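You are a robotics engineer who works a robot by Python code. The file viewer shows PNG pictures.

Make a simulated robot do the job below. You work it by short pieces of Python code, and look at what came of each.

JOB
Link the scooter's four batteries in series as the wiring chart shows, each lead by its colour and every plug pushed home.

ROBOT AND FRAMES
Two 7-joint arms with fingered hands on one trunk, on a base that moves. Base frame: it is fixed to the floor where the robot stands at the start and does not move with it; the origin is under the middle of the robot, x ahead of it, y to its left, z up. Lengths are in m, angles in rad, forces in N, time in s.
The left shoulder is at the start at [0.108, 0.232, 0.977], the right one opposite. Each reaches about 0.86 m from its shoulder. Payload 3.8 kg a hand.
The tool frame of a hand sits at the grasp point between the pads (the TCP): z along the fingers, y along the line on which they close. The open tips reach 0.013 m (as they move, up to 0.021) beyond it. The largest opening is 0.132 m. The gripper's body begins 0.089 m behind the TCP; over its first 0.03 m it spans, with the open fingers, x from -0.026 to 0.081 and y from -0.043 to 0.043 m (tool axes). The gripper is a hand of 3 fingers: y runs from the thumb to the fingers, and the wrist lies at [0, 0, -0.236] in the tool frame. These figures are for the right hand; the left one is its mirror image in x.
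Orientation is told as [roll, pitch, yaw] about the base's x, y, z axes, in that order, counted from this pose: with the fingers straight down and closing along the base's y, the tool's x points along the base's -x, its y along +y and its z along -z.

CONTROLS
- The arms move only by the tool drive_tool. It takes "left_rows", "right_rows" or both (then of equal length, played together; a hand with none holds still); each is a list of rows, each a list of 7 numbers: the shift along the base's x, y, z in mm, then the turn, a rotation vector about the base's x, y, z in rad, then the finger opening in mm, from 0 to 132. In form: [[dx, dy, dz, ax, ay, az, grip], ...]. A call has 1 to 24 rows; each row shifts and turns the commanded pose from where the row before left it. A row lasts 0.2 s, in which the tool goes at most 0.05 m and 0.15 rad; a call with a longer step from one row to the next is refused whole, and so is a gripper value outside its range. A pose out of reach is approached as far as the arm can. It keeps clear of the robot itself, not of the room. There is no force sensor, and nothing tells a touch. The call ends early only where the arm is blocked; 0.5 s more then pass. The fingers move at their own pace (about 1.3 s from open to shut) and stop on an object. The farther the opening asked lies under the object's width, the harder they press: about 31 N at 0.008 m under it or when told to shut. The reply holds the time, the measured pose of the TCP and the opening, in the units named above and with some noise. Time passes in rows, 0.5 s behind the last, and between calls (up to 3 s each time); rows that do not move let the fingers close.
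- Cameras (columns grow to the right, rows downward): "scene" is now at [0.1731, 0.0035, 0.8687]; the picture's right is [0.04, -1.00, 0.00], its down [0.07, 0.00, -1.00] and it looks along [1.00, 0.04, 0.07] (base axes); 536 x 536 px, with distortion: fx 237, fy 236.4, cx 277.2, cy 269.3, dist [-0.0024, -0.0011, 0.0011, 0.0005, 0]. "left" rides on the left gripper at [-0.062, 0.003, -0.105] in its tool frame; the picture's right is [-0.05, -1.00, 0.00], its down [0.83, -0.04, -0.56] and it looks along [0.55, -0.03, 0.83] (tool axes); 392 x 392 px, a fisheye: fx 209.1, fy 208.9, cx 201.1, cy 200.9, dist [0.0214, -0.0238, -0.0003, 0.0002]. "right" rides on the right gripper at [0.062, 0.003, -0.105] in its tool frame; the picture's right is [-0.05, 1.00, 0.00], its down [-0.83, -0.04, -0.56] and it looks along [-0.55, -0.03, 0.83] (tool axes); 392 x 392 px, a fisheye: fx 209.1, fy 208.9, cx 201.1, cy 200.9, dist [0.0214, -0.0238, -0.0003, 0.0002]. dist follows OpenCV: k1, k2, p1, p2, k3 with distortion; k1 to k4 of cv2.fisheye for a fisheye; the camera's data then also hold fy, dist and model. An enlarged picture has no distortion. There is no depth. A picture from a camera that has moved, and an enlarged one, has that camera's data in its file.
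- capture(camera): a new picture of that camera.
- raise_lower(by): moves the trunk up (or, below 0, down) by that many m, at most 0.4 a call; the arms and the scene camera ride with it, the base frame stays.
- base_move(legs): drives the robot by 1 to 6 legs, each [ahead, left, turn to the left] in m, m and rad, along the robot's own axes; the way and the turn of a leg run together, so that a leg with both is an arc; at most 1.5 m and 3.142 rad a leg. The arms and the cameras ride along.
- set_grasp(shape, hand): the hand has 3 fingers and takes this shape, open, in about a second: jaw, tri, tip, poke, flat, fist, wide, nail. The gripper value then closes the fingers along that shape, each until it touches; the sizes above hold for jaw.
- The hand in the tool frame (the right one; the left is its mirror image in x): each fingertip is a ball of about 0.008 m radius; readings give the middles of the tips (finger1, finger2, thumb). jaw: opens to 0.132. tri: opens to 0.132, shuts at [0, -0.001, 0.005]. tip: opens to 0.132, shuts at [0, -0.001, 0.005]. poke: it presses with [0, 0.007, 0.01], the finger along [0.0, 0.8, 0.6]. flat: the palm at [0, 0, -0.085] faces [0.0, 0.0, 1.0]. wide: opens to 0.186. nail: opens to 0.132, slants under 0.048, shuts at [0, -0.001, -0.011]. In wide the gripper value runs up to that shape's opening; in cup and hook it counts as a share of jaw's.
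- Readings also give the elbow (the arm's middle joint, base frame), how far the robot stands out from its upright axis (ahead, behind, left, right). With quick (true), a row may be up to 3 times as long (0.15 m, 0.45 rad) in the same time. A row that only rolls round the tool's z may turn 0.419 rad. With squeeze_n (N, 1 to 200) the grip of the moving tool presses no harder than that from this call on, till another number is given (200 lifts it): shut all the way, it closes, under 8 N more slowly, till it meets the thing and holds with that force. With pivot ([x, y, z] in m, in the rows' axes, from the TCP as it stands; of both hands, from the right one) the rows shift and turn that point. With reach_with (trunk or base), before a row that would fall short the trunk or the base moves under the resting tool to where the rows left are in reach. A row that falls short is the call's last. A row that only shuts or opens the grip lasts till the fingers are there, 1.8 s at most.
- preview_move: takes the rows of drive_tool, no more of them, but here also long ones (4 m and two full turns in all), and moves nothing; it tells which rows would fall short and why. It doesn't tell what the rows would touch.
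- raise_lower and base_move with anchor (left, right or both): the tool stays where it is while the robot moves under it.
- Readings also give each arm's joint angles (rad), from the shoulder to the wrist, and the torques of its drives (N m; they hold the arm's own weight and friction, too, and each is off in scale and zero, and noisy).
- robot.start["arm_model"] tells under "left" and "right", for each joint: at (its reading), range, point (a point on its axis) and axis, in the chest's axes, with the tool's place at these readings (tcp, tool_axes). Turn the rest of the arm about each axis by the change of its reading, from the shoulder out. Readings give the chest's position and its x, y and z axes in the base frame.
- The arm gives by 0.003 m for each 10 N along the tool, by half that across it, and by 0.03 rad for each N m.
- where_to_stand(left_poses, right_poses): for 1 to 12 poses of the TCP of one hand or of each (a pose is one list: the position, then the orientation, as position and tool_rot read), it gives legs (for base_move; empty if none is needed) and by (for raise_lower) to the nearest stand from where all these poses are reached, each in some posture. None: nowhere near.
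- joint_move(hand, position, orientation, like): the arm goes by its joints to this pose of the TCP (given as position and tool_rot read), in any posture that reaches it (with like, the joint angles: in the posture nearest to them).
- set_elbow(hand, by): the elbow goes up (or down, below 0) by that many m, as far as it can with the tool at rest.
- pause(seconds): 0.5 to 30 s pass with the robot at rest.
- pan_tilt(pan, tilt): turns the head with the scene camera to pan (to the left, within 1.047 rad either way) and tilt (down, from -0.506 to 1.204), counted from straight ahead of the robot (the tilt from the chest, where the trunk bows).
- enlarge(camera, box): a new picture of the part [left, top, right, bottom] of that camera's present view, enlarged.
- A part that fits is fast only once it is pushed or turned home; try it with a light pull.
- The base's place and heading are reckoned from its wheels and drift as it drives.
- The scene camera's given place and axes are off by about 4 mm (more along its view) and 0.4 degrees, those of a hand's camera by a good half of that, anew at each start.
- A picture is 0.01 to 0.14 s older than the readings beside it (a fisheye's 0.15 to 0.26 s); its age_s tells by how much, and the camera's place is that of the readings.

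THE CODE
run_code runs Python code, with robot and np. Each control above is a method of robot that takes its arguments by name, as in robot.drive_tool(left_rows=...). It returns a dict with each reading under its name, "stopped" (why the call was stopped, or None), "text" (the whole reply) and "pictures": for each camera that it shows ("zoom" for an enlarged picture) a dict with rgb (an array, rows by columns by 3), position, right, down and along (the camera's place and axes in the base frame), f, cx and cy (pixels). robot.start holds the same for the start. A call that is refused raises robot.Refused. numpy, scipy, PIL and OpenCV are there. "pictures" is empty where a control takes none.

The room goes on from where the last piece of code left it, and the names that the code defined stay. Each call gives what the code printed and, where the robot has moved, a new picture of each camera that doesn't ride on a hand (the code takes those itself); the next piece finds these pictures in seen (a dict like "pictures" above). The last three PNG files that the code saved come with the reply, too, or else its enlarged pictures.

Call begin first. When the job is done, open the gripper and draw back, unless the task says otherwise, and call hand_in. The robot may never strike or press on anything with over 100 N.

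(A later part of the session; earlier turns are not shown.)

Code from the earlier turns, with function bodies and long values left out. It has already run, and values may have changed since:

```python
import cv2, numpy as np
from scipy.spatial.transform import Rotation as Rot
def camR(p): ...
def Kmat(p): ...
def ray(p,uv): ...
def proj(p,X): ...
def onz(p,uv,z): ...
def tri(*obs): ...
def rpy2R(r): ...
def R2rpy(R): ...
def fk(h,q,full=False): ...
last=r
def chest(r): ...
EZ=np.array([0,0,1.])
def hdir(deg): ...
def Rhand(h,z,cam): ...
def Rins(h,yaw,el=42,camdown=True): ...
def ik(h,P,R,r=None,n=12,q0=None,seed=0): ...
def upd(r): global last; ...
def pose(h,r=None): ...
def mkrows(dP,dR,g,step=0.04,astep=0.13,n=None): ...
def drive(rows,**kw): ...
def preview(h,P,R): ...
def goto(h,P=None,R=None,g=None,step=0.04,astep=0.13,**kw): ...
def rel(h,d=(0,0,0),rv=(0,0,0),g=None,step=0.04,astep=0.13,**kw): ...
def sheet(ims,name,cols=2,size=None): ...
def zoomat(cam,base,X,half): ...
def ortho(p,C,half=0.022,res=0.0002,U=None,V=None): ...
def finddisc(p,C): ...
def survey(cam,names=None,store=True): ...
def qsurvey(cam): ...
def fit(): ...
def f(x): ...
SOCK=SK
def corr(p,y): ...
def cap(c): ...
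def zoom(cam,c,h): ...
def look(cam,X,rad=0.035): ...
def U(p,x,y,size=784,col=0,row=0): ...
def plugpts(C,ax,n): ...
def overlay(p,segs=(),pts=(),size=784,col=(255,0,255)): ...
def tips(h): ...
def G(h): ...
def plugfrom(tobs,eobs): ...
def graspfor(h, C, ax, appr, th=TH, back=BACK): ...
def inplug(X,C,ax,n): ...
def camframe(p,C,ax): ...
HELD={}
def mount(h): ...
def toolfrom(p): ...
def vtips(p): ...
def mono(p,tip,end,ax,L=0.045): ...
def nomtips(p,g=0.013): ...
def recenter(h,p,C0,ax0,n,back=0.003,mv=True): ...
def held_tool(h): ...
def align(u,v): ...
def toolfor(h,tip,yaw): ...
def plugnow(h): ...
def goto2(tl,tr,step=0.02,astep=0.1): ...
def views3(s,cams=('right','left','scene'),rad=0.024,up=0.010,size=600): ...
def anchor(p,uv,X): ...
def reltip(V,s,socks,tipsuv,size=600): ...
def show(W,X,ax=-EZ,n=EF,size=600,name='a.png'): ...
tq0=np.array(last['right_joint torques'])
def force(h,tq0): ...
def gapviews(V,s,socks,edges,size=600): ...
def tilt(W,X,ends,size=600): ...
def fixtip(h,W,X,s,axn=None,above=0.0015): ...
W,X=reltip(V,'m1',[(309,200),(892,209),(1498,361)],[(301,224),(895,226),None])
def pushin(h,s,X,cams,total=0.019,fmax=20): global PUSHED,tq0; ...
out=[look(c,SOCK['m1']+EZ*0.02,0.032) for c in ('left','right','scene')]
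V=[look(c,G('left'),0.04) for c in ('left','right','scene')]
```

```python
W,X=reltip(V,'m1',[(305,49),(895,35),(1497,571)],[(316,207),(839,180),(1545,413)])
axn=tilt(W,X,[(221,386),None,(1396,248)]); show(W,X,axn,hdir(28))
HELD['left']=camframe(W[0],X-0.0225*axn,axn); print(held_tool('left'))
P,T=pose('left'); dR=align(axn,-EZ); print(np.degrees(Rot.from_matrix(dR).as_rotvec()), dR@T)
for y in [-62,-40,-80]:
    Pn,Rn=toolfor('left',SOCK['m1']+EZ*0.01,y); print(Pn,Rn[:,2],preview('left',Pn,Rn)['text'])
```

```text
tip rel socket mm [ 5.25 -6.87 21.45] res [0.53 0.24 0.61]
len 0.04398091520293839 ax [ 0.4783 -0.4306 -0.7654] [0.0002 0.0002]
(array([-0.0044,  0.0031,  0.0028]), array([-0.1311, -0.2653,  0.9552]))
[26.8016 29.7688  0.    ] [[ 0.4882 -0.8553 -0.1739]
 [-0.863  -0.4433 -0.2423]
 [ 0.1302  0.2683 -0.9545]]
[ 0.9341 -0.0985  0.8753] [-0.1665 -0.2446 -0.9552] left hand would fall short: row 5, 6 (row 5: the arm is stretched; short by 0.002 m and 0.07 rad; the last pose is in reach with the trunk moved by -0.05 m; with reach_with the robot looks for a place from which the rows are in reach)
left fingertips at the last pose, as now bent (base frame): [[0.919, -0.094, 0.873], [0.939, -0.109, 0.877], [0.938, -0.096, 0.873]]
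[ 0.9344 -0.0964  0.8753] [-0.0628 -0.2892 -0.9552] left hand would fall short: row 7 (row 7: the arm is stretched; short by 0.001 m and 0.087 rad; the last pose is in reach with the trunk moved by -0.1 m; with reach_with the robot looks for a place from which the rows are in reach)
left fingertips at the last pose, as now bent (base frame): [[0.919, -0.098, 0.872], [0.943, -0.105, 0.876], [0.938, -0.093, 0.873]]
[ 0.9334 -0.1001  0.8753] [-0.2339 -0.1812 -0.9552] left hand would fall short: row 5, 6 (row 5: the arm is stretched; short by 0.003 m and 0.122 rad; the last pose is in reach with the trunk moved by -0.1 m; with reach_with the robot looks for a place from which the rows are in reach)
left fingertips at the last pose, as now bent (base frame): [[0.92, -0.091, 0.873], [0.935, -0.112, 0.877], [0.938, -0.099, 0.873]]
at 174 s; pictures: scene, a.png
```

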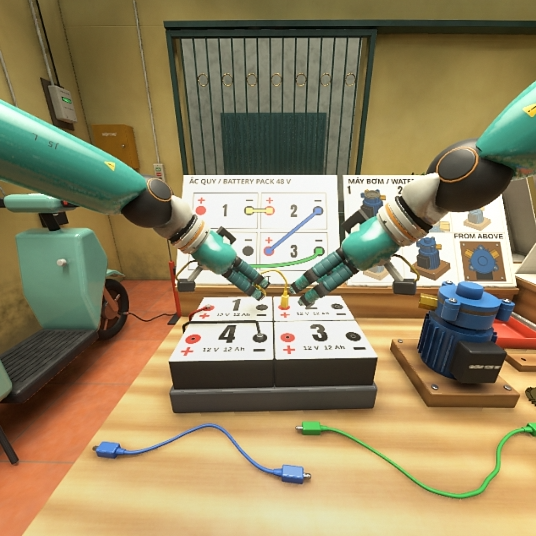

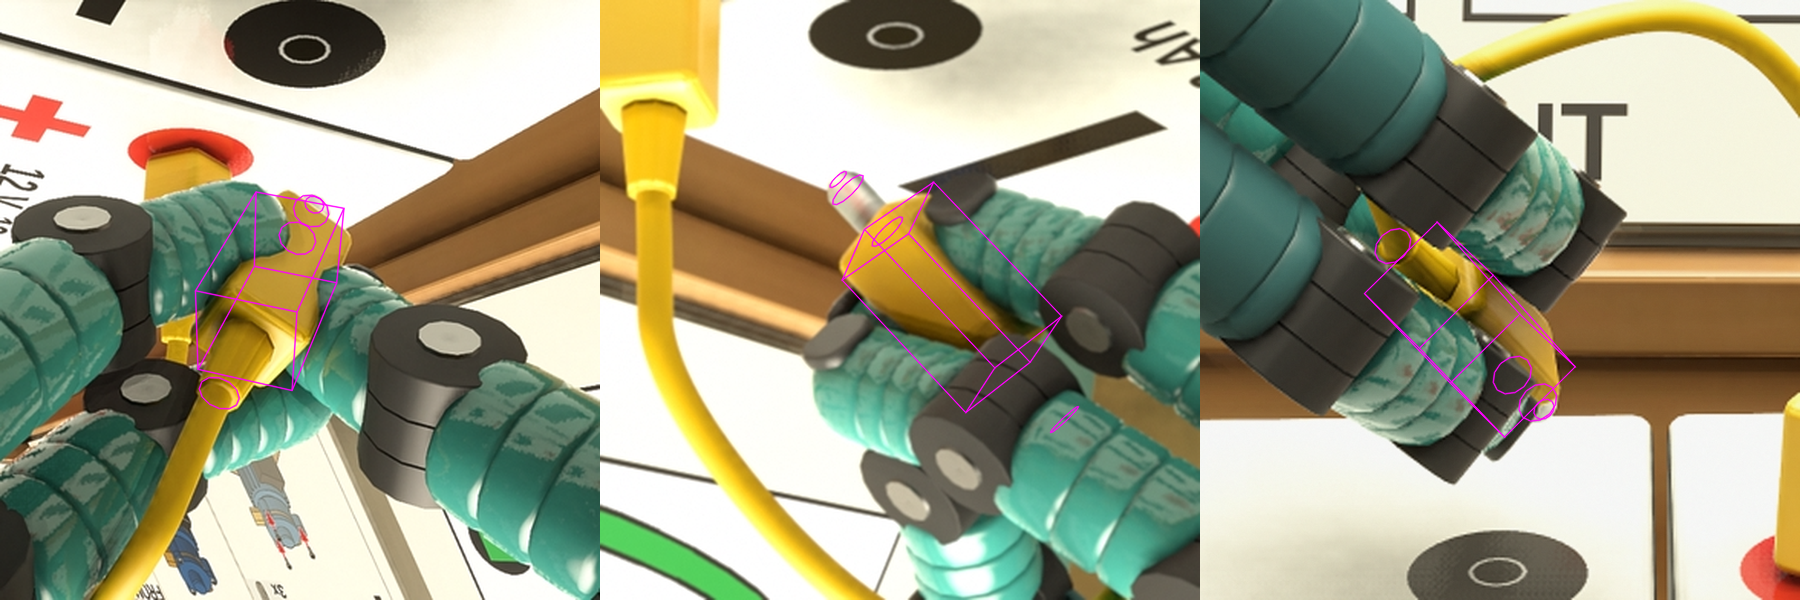

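```python
r=upd(robot.raise_lower(by=-0.08,anchor='both')); print(r['chest position'],r['left_position'],r['right_position'],r['stands out'])
Pn,Rn=toolfor('left',SOCK['m1']+EZ*0.012,-62); t=preview('left',Pn,Rn)['text']; print(t)
if 'every row' in t:
    goto('left',Pn,Rn,step=0.01,astep=0.07); upd(robot.pause(seconds=0.5))
    V=views3('m1',('left','right','scene'),rad=0.036,up=0.028)
```

```text
[0.3331, -0.071, 1.1046] [0.927, -0.094, 0.8857] [0.8582, -0.1801, 0.9165] [0.666, 0.28, 0.449, 0.434]
every row is in reach
left fingertips at the last pose, as now bent (base frame): [[0.92, -0.094, 0.873], [0.94, -0.11, 0.876], [0.939, -0.097, 0.873]]
left at [ 0.9343 -0.0996  0.8761] err mm [ 0.2 -1.1 -1.2] deg [ 0.1 -0.5  0.2] q [ 2.13  0.48 -1.98  0.68 -0.63  1.33  1.06] open 0.001
at 179 s; pictures: scene, a.png
```

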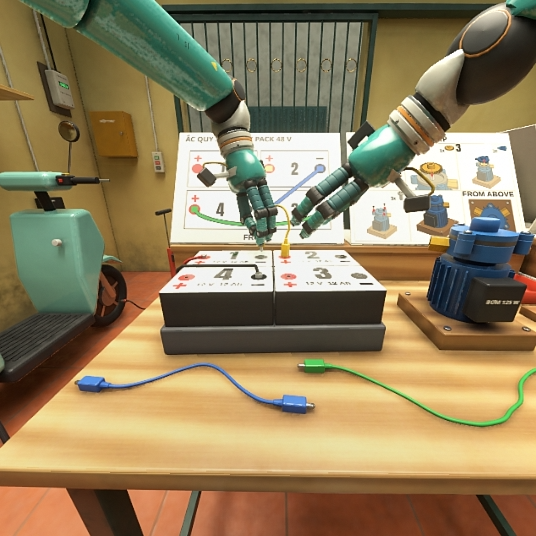

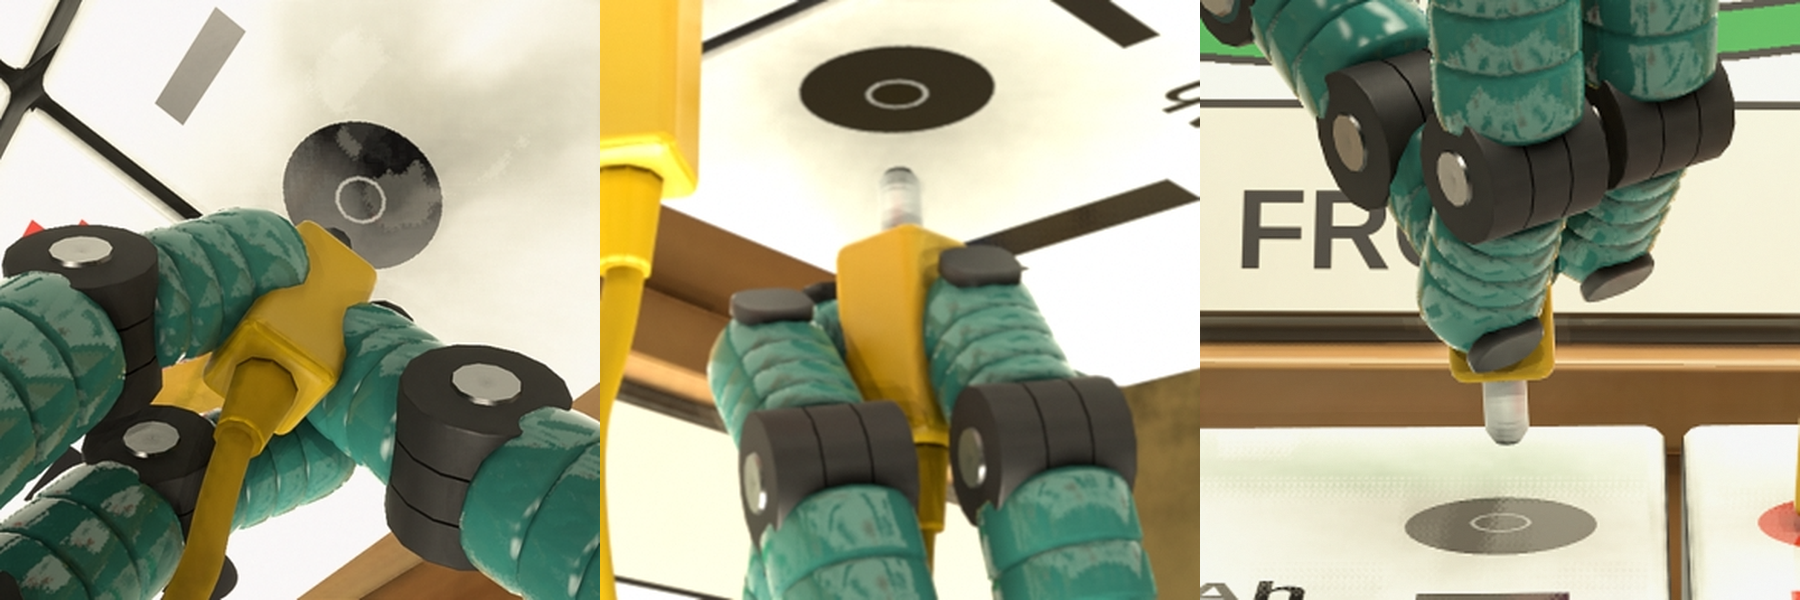

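```python
W,X=reltip(V,'m1',[(361,200),(897,94),(1500,523)],[None,(898,172),(1507,441)])
axn=tilt(W,X,[(240,437),(930,528),None]); show(W,X,axn,hdir(5),name='b.png')
fixtip('left',W,X,'m1',axn); V=views3('m1',('left','right','scene'))
```

```text
tip rel socket mm [-0.73 -1.12 10.94] res [0.09 0.09]
len 0.04449995665598591 ax [ 0.0124 -0.0561 -0.9984] [0.0004 0.0004]
at 180 s; pictures: scene, b.png, a.png
```

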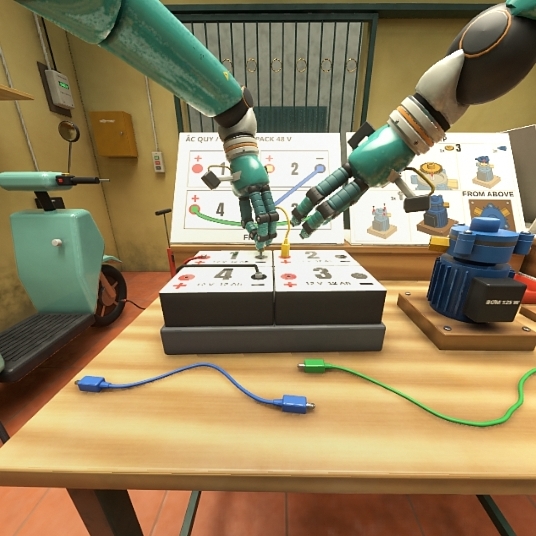

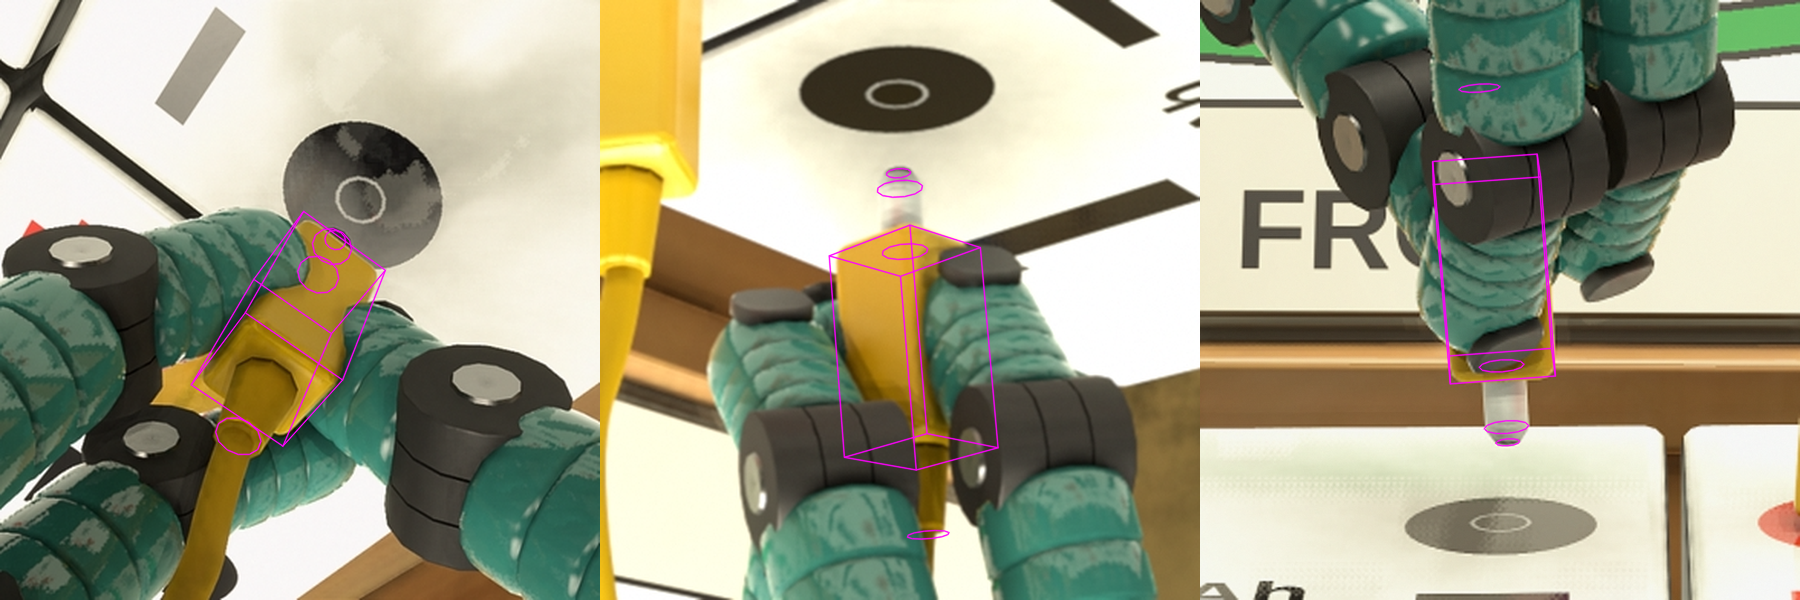

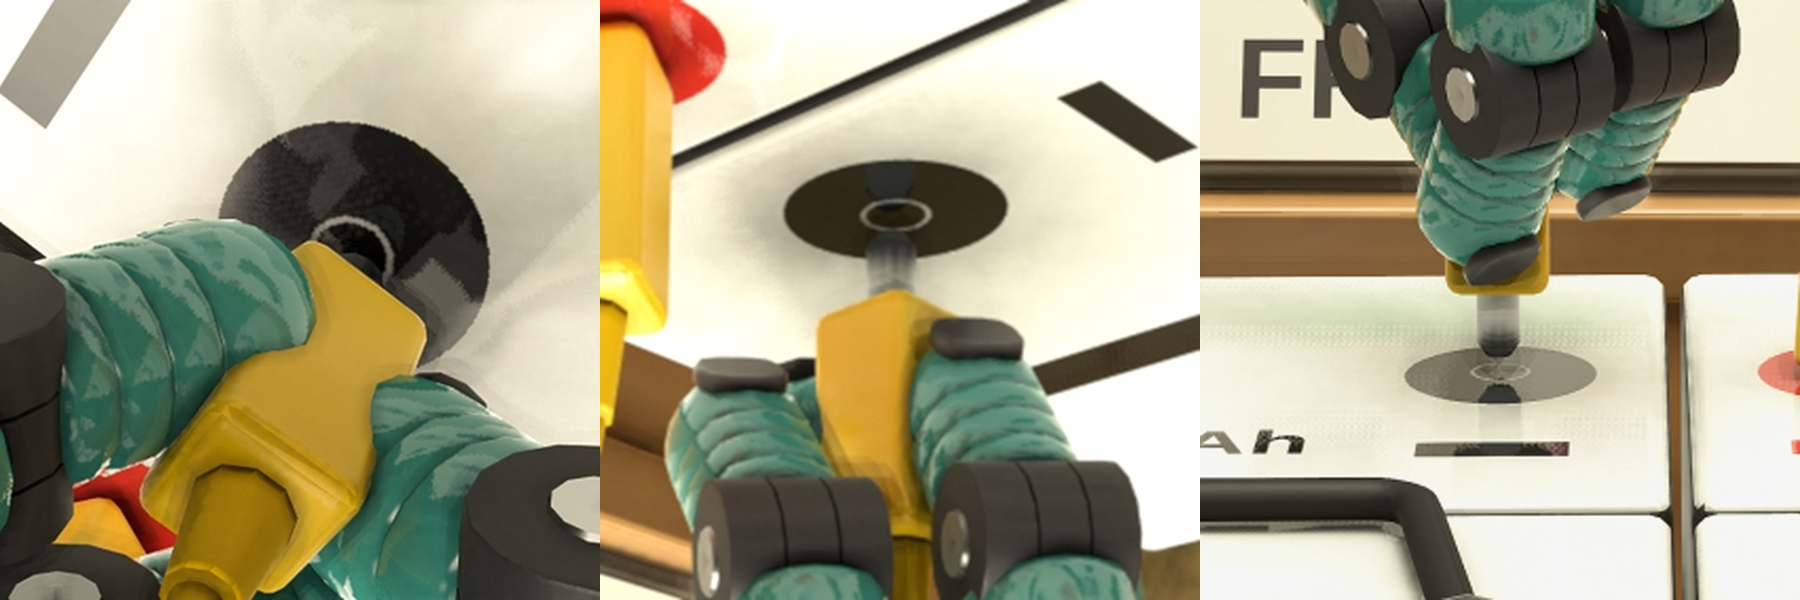

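```python
W,X=reltip(V,'m1',[(353,251),(896,215),(1500,371)],[None,(891,235),(1498,353)])
d=SOCK['m1']-X; rel('left',[d[0],d[1],d[2]+0.0012],g=0,step=0.002,squeeze_n=20); upd(robot.pause(seconds=0.5)); tq0=np.array(last['left_joint torques'])
def push(h,s,steps,cams):
    global PUSHED; out=[]
    for d in steps:
        rel(h,[0,0,-d],step=0.001); PUSHED+=d; print(round(PUSHED,4),force(h,tq0),last[h+'_position'],last[h+'_fingertips'])
        out+=[look(c,SOCK[s]+EZ*0.012,0.026) for c in cams]
    sheet(out,'a.png',cols=len(cams),size=600)
PUSHED=0; push('left','m1',[0.006,0.004],('left','right','scene'))
```

```text
tip rel socket mm [0.95 0.15 2.03] res [0.08 0.08]
0.006 [ 0.6 -0.4 -4. ] [0.9353, -0.0994, 0.8621] [[-0.0122, 0.01, 0.0048], [0.0119, -0.0001, 0.0008], [-0.0005, -0.0052, 0.0025]]
0.01 [ 0.3 -0.5 -7.2] [0.9359, -0.0995, 0.8602] [[-0.0122, 0.01, 0.0048], [0.0119, -0.0001, 0.0008], [0.0001, -0.0037, 0.0016]]
at 184 s; pictures: scene, a.png
```

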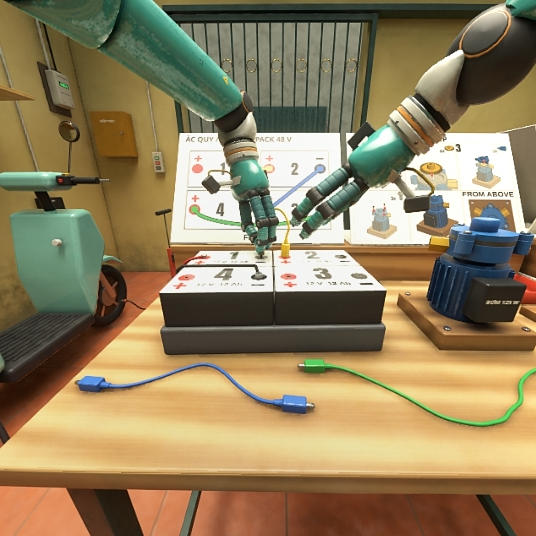

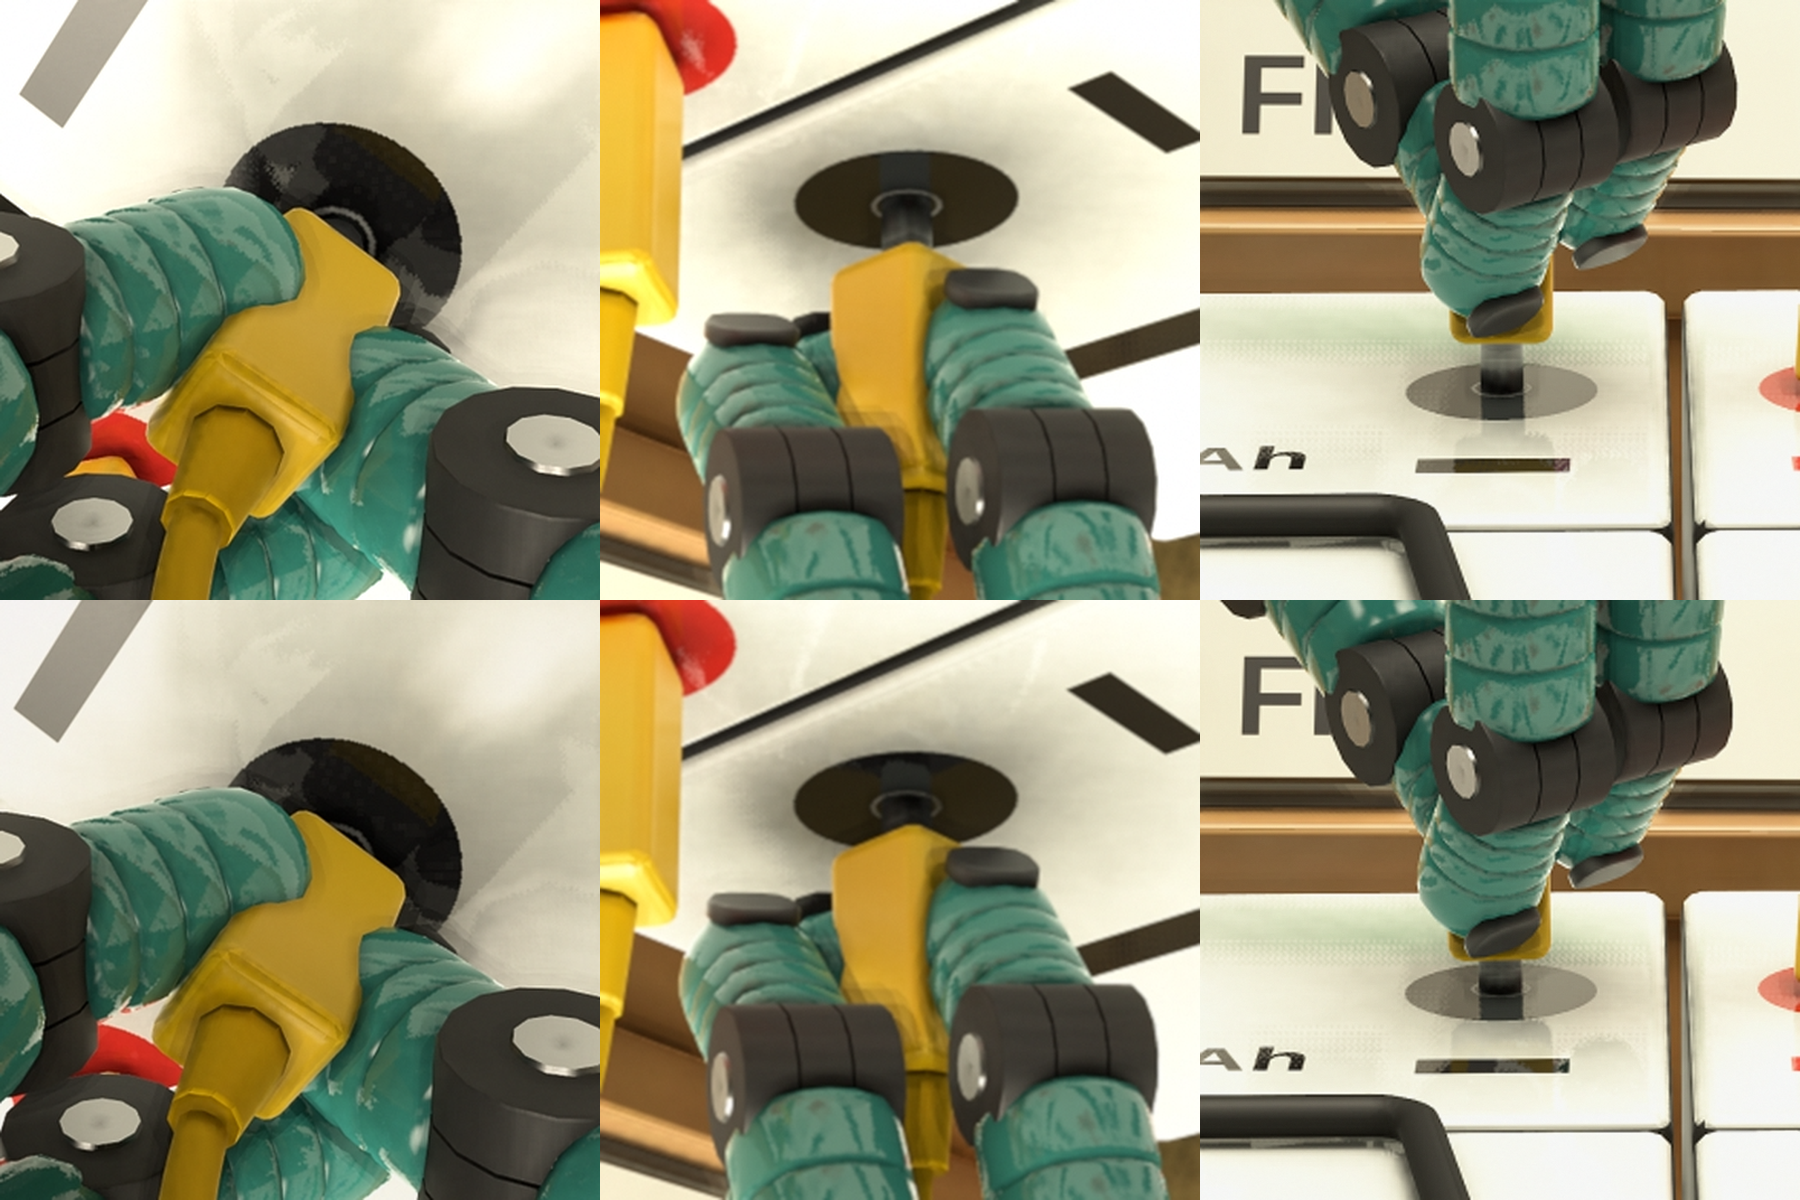

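```python
push('left','m1',[0.004,0.004,0.003],('left','right','scene'))
```

```text
0.014 [ -0.6  -1.4 -10.5] [0.9359, -0.1002, 0.8588] [[-0.0122, 0.01, 0.0048], [0.0119, -0.0001, 0.0008], [-0.0001, -0.0035, 0.001]]
0.018 [ 1.4 -1.3 -9.7] [0.936, -0.0991, 0.8542] [[-0.0121, 0.0101, 0.0052], [0.0119, -0.0001, 0.0008], [-0.0001, -0.0035, 0.001]]
0.021 [ -1.7  -1.3 -11. ] [0.9363, -0.0996, 0.8529] [[-0.0118, 0.0118, 0.0058], [0.0119, -0.0001, 0.0008], [-0.0001, -0.0035, 0.001]]
at 187 s; pictures: scene, a.png
```

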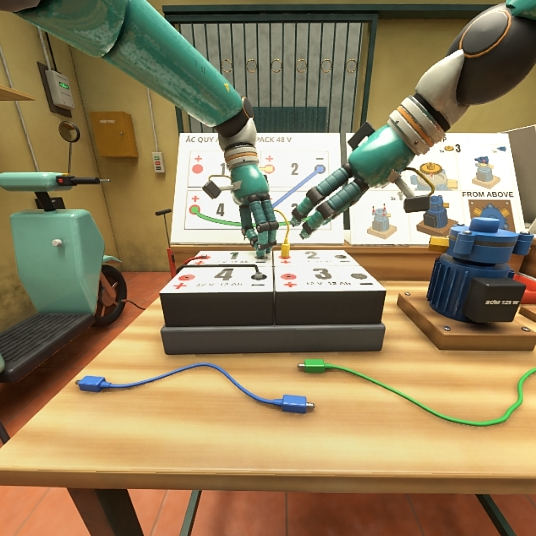

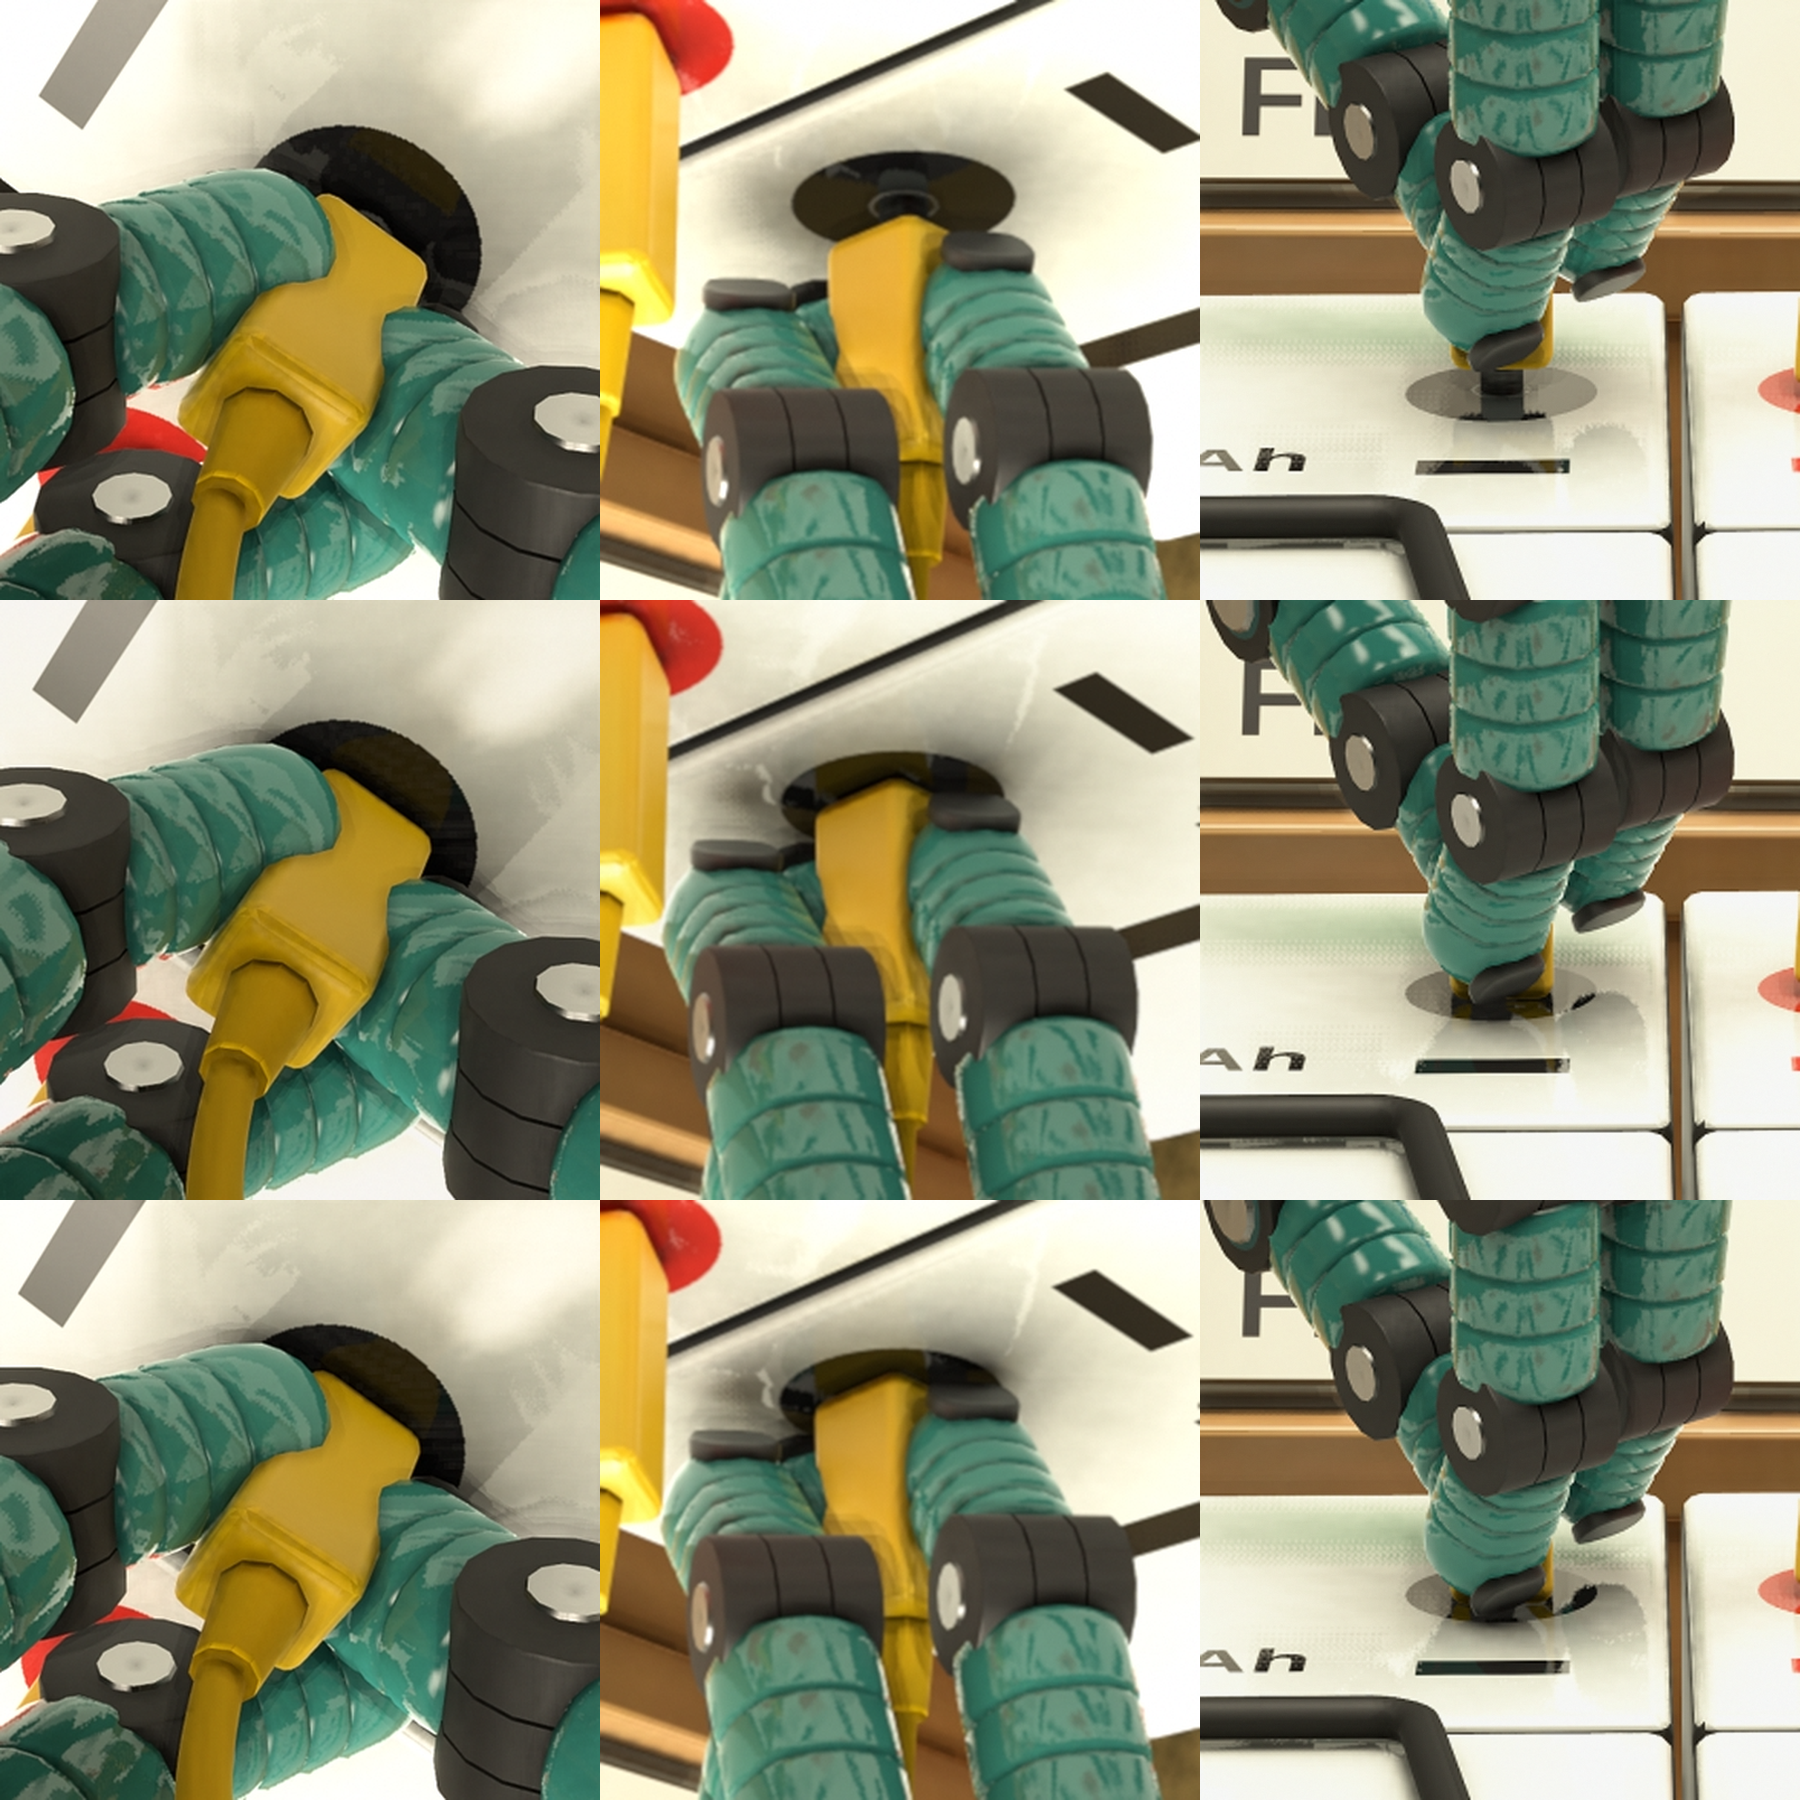

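```python
def finish(h,s,cams,extra=0.003,g=30,back=0.035):
    global PUSHED
    if extra: rel(h,[0,0,-extra],step=0.001); PUSHED+=extra
    print('seat',force(h,tq0),last[h+'_position'])
    out=[look(c,SOCK[s]+EZ*0.012,0.026) for c in cams]
    rel(h,[0,0,PUSHED-0.012],step=0.002); print('neutral',force(h,tq0),last[h+'_position'])
    rel(h,[0,0,0.003],step=0.001); print('pull',force(h,tq0),last[h+'_position'])
    out+=[look(c,SOCK[s]+EZ*0.012,0.026) for c in cams]
    rel(h,[0,0,-0.002],step=0.001); rel(h,g=g); upd(robot.pause(seconds=0.5))
    out+=[look(c,SOCK[s]+EZ*0.012,0.026) for c in cams]
    sheet(out,'a.png',cols=len(cams),size=600)
finish('left','m1',('left','right','scene'),g=36)
sheet([cap('left'),cap('right')],'b.png',size=784)
```

```text
seat [ -0.3  -0.4 -17.1] [0.9364, -0.0996, 0.8524]
neutral [-3.6  2.   3.4] [0.9346, -0.0989, 0.8545]
pull [-0.1  0.   7.1] [0.9351, -0.0984, 0.855]
at 192 s; pictures: scene, a.png, b.png
```

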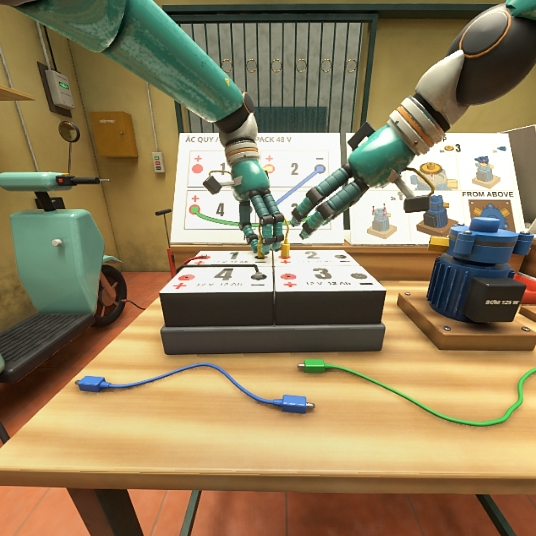

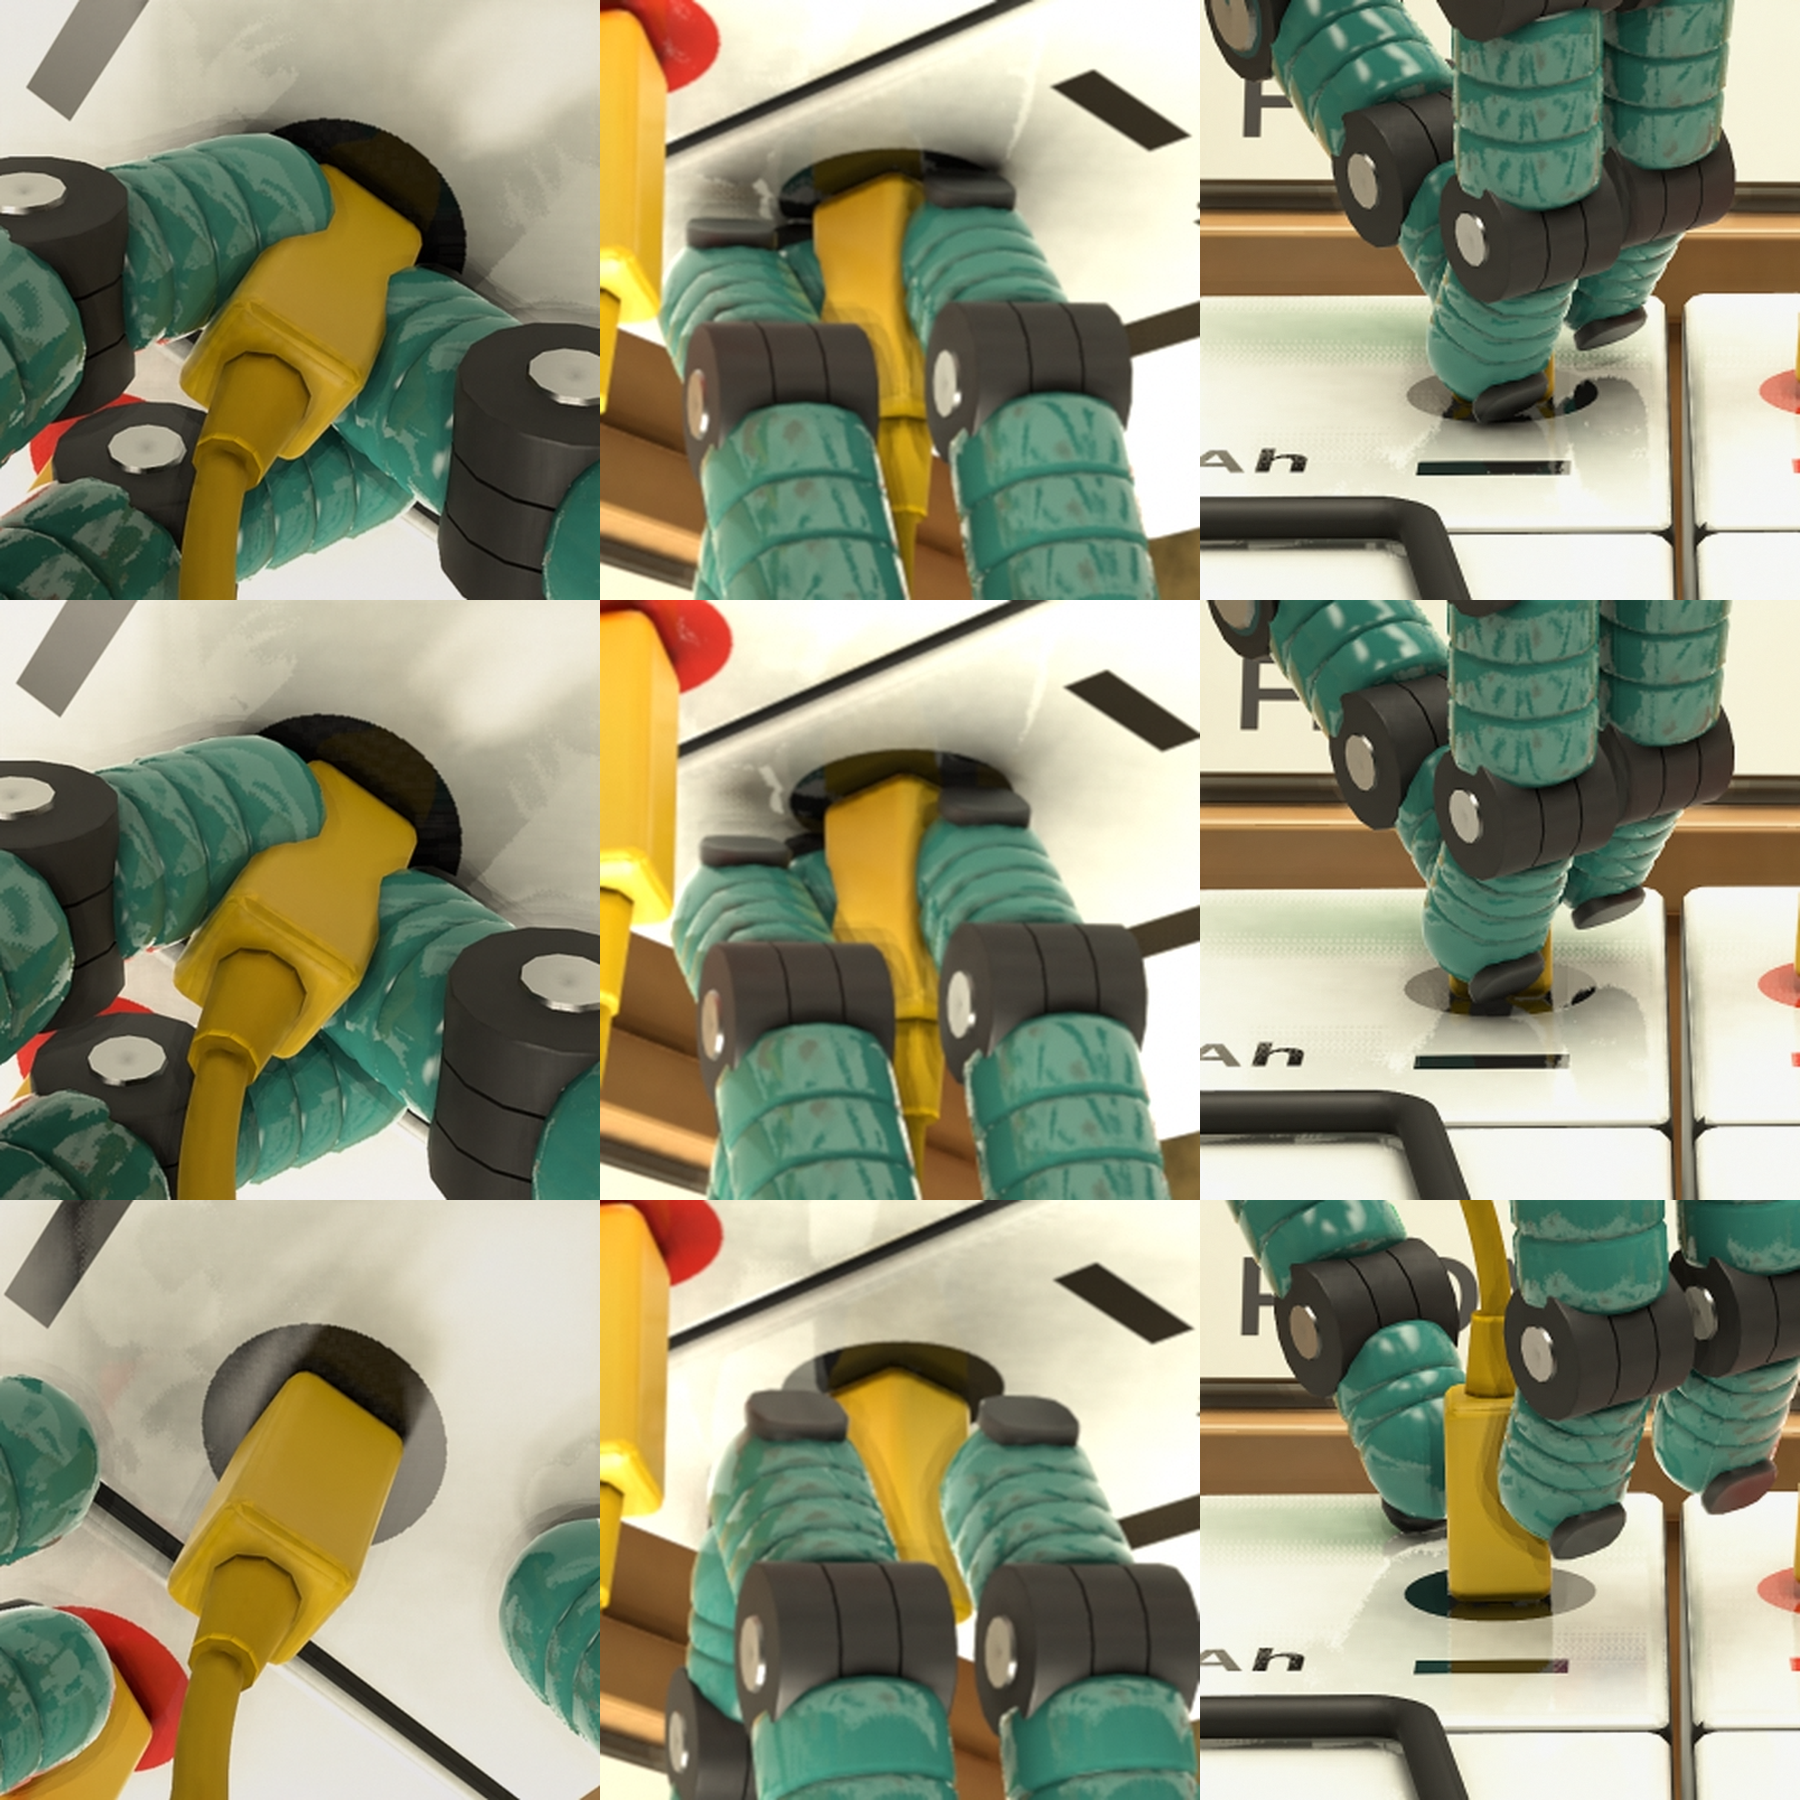

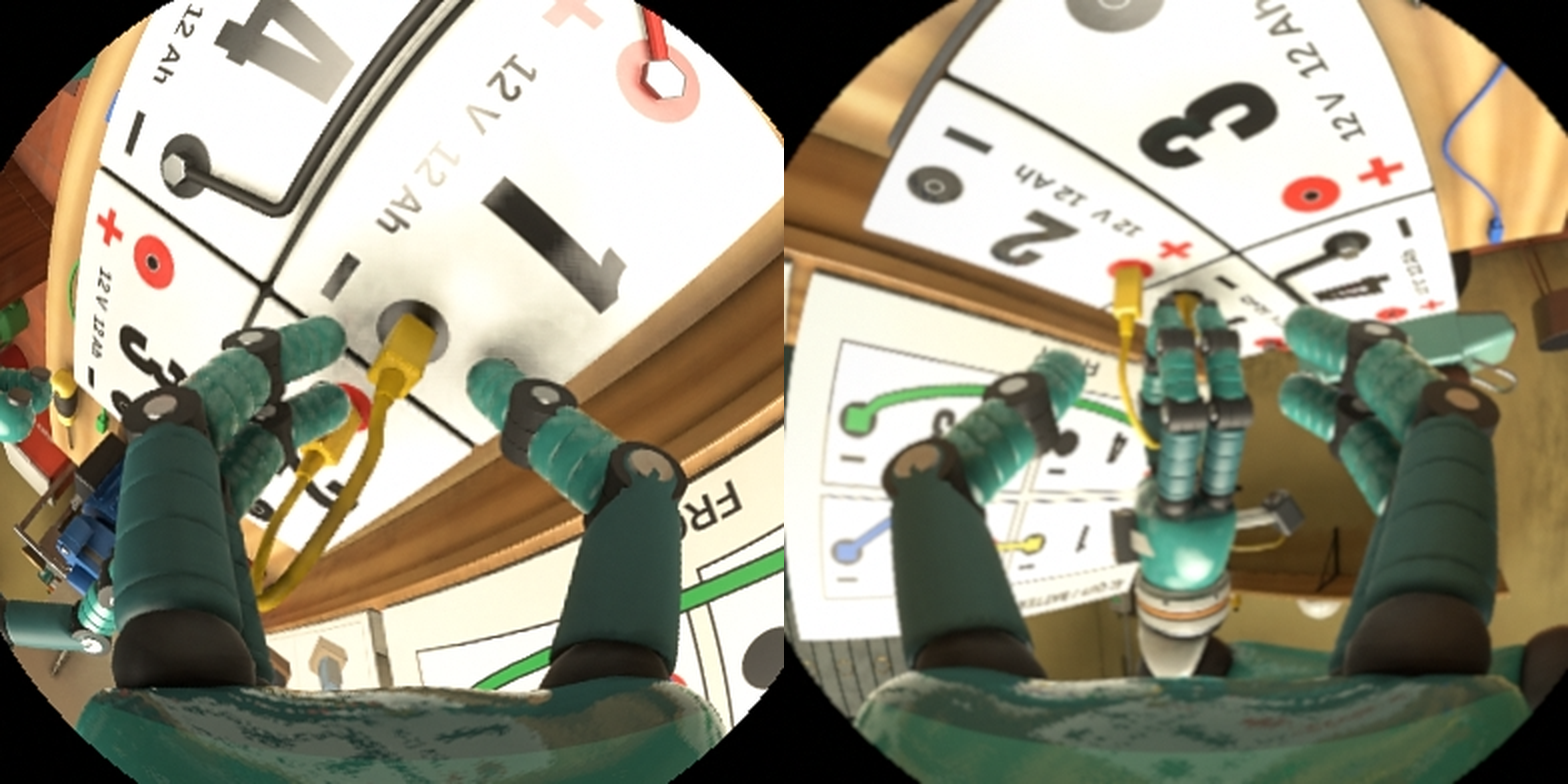

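```python
P,T=pose('left'); d=-T[:,0]; d[2]=0; d/=np.linalg.norm(d)
rel('left',EZ*0.01+d*0.005,step=0.005); rel('left',d*0.05+EZ*0.035,step=0.01)
goto('left',[0.86,0.03,0.97],Rins('left',-62,60),g=40)
upd(robot.pause(seconds=0.5))
M=(SOCK['m1']+SOCK['p2'])/2+EZ*0.02
sheet([look('scene',M,0.045),look('right',M,0.045)],'a.png',size=784)
```

```text
left at [0.863  0.032  0.9707] err mm [3.  2.  0.7] deg [-0.  -0.4  0.1] q [ 2.51  1.34 -2.12  1.86 -0.94  0.72  1.18] open 0.0391
at 197 s; pictures: scene, a.png
```

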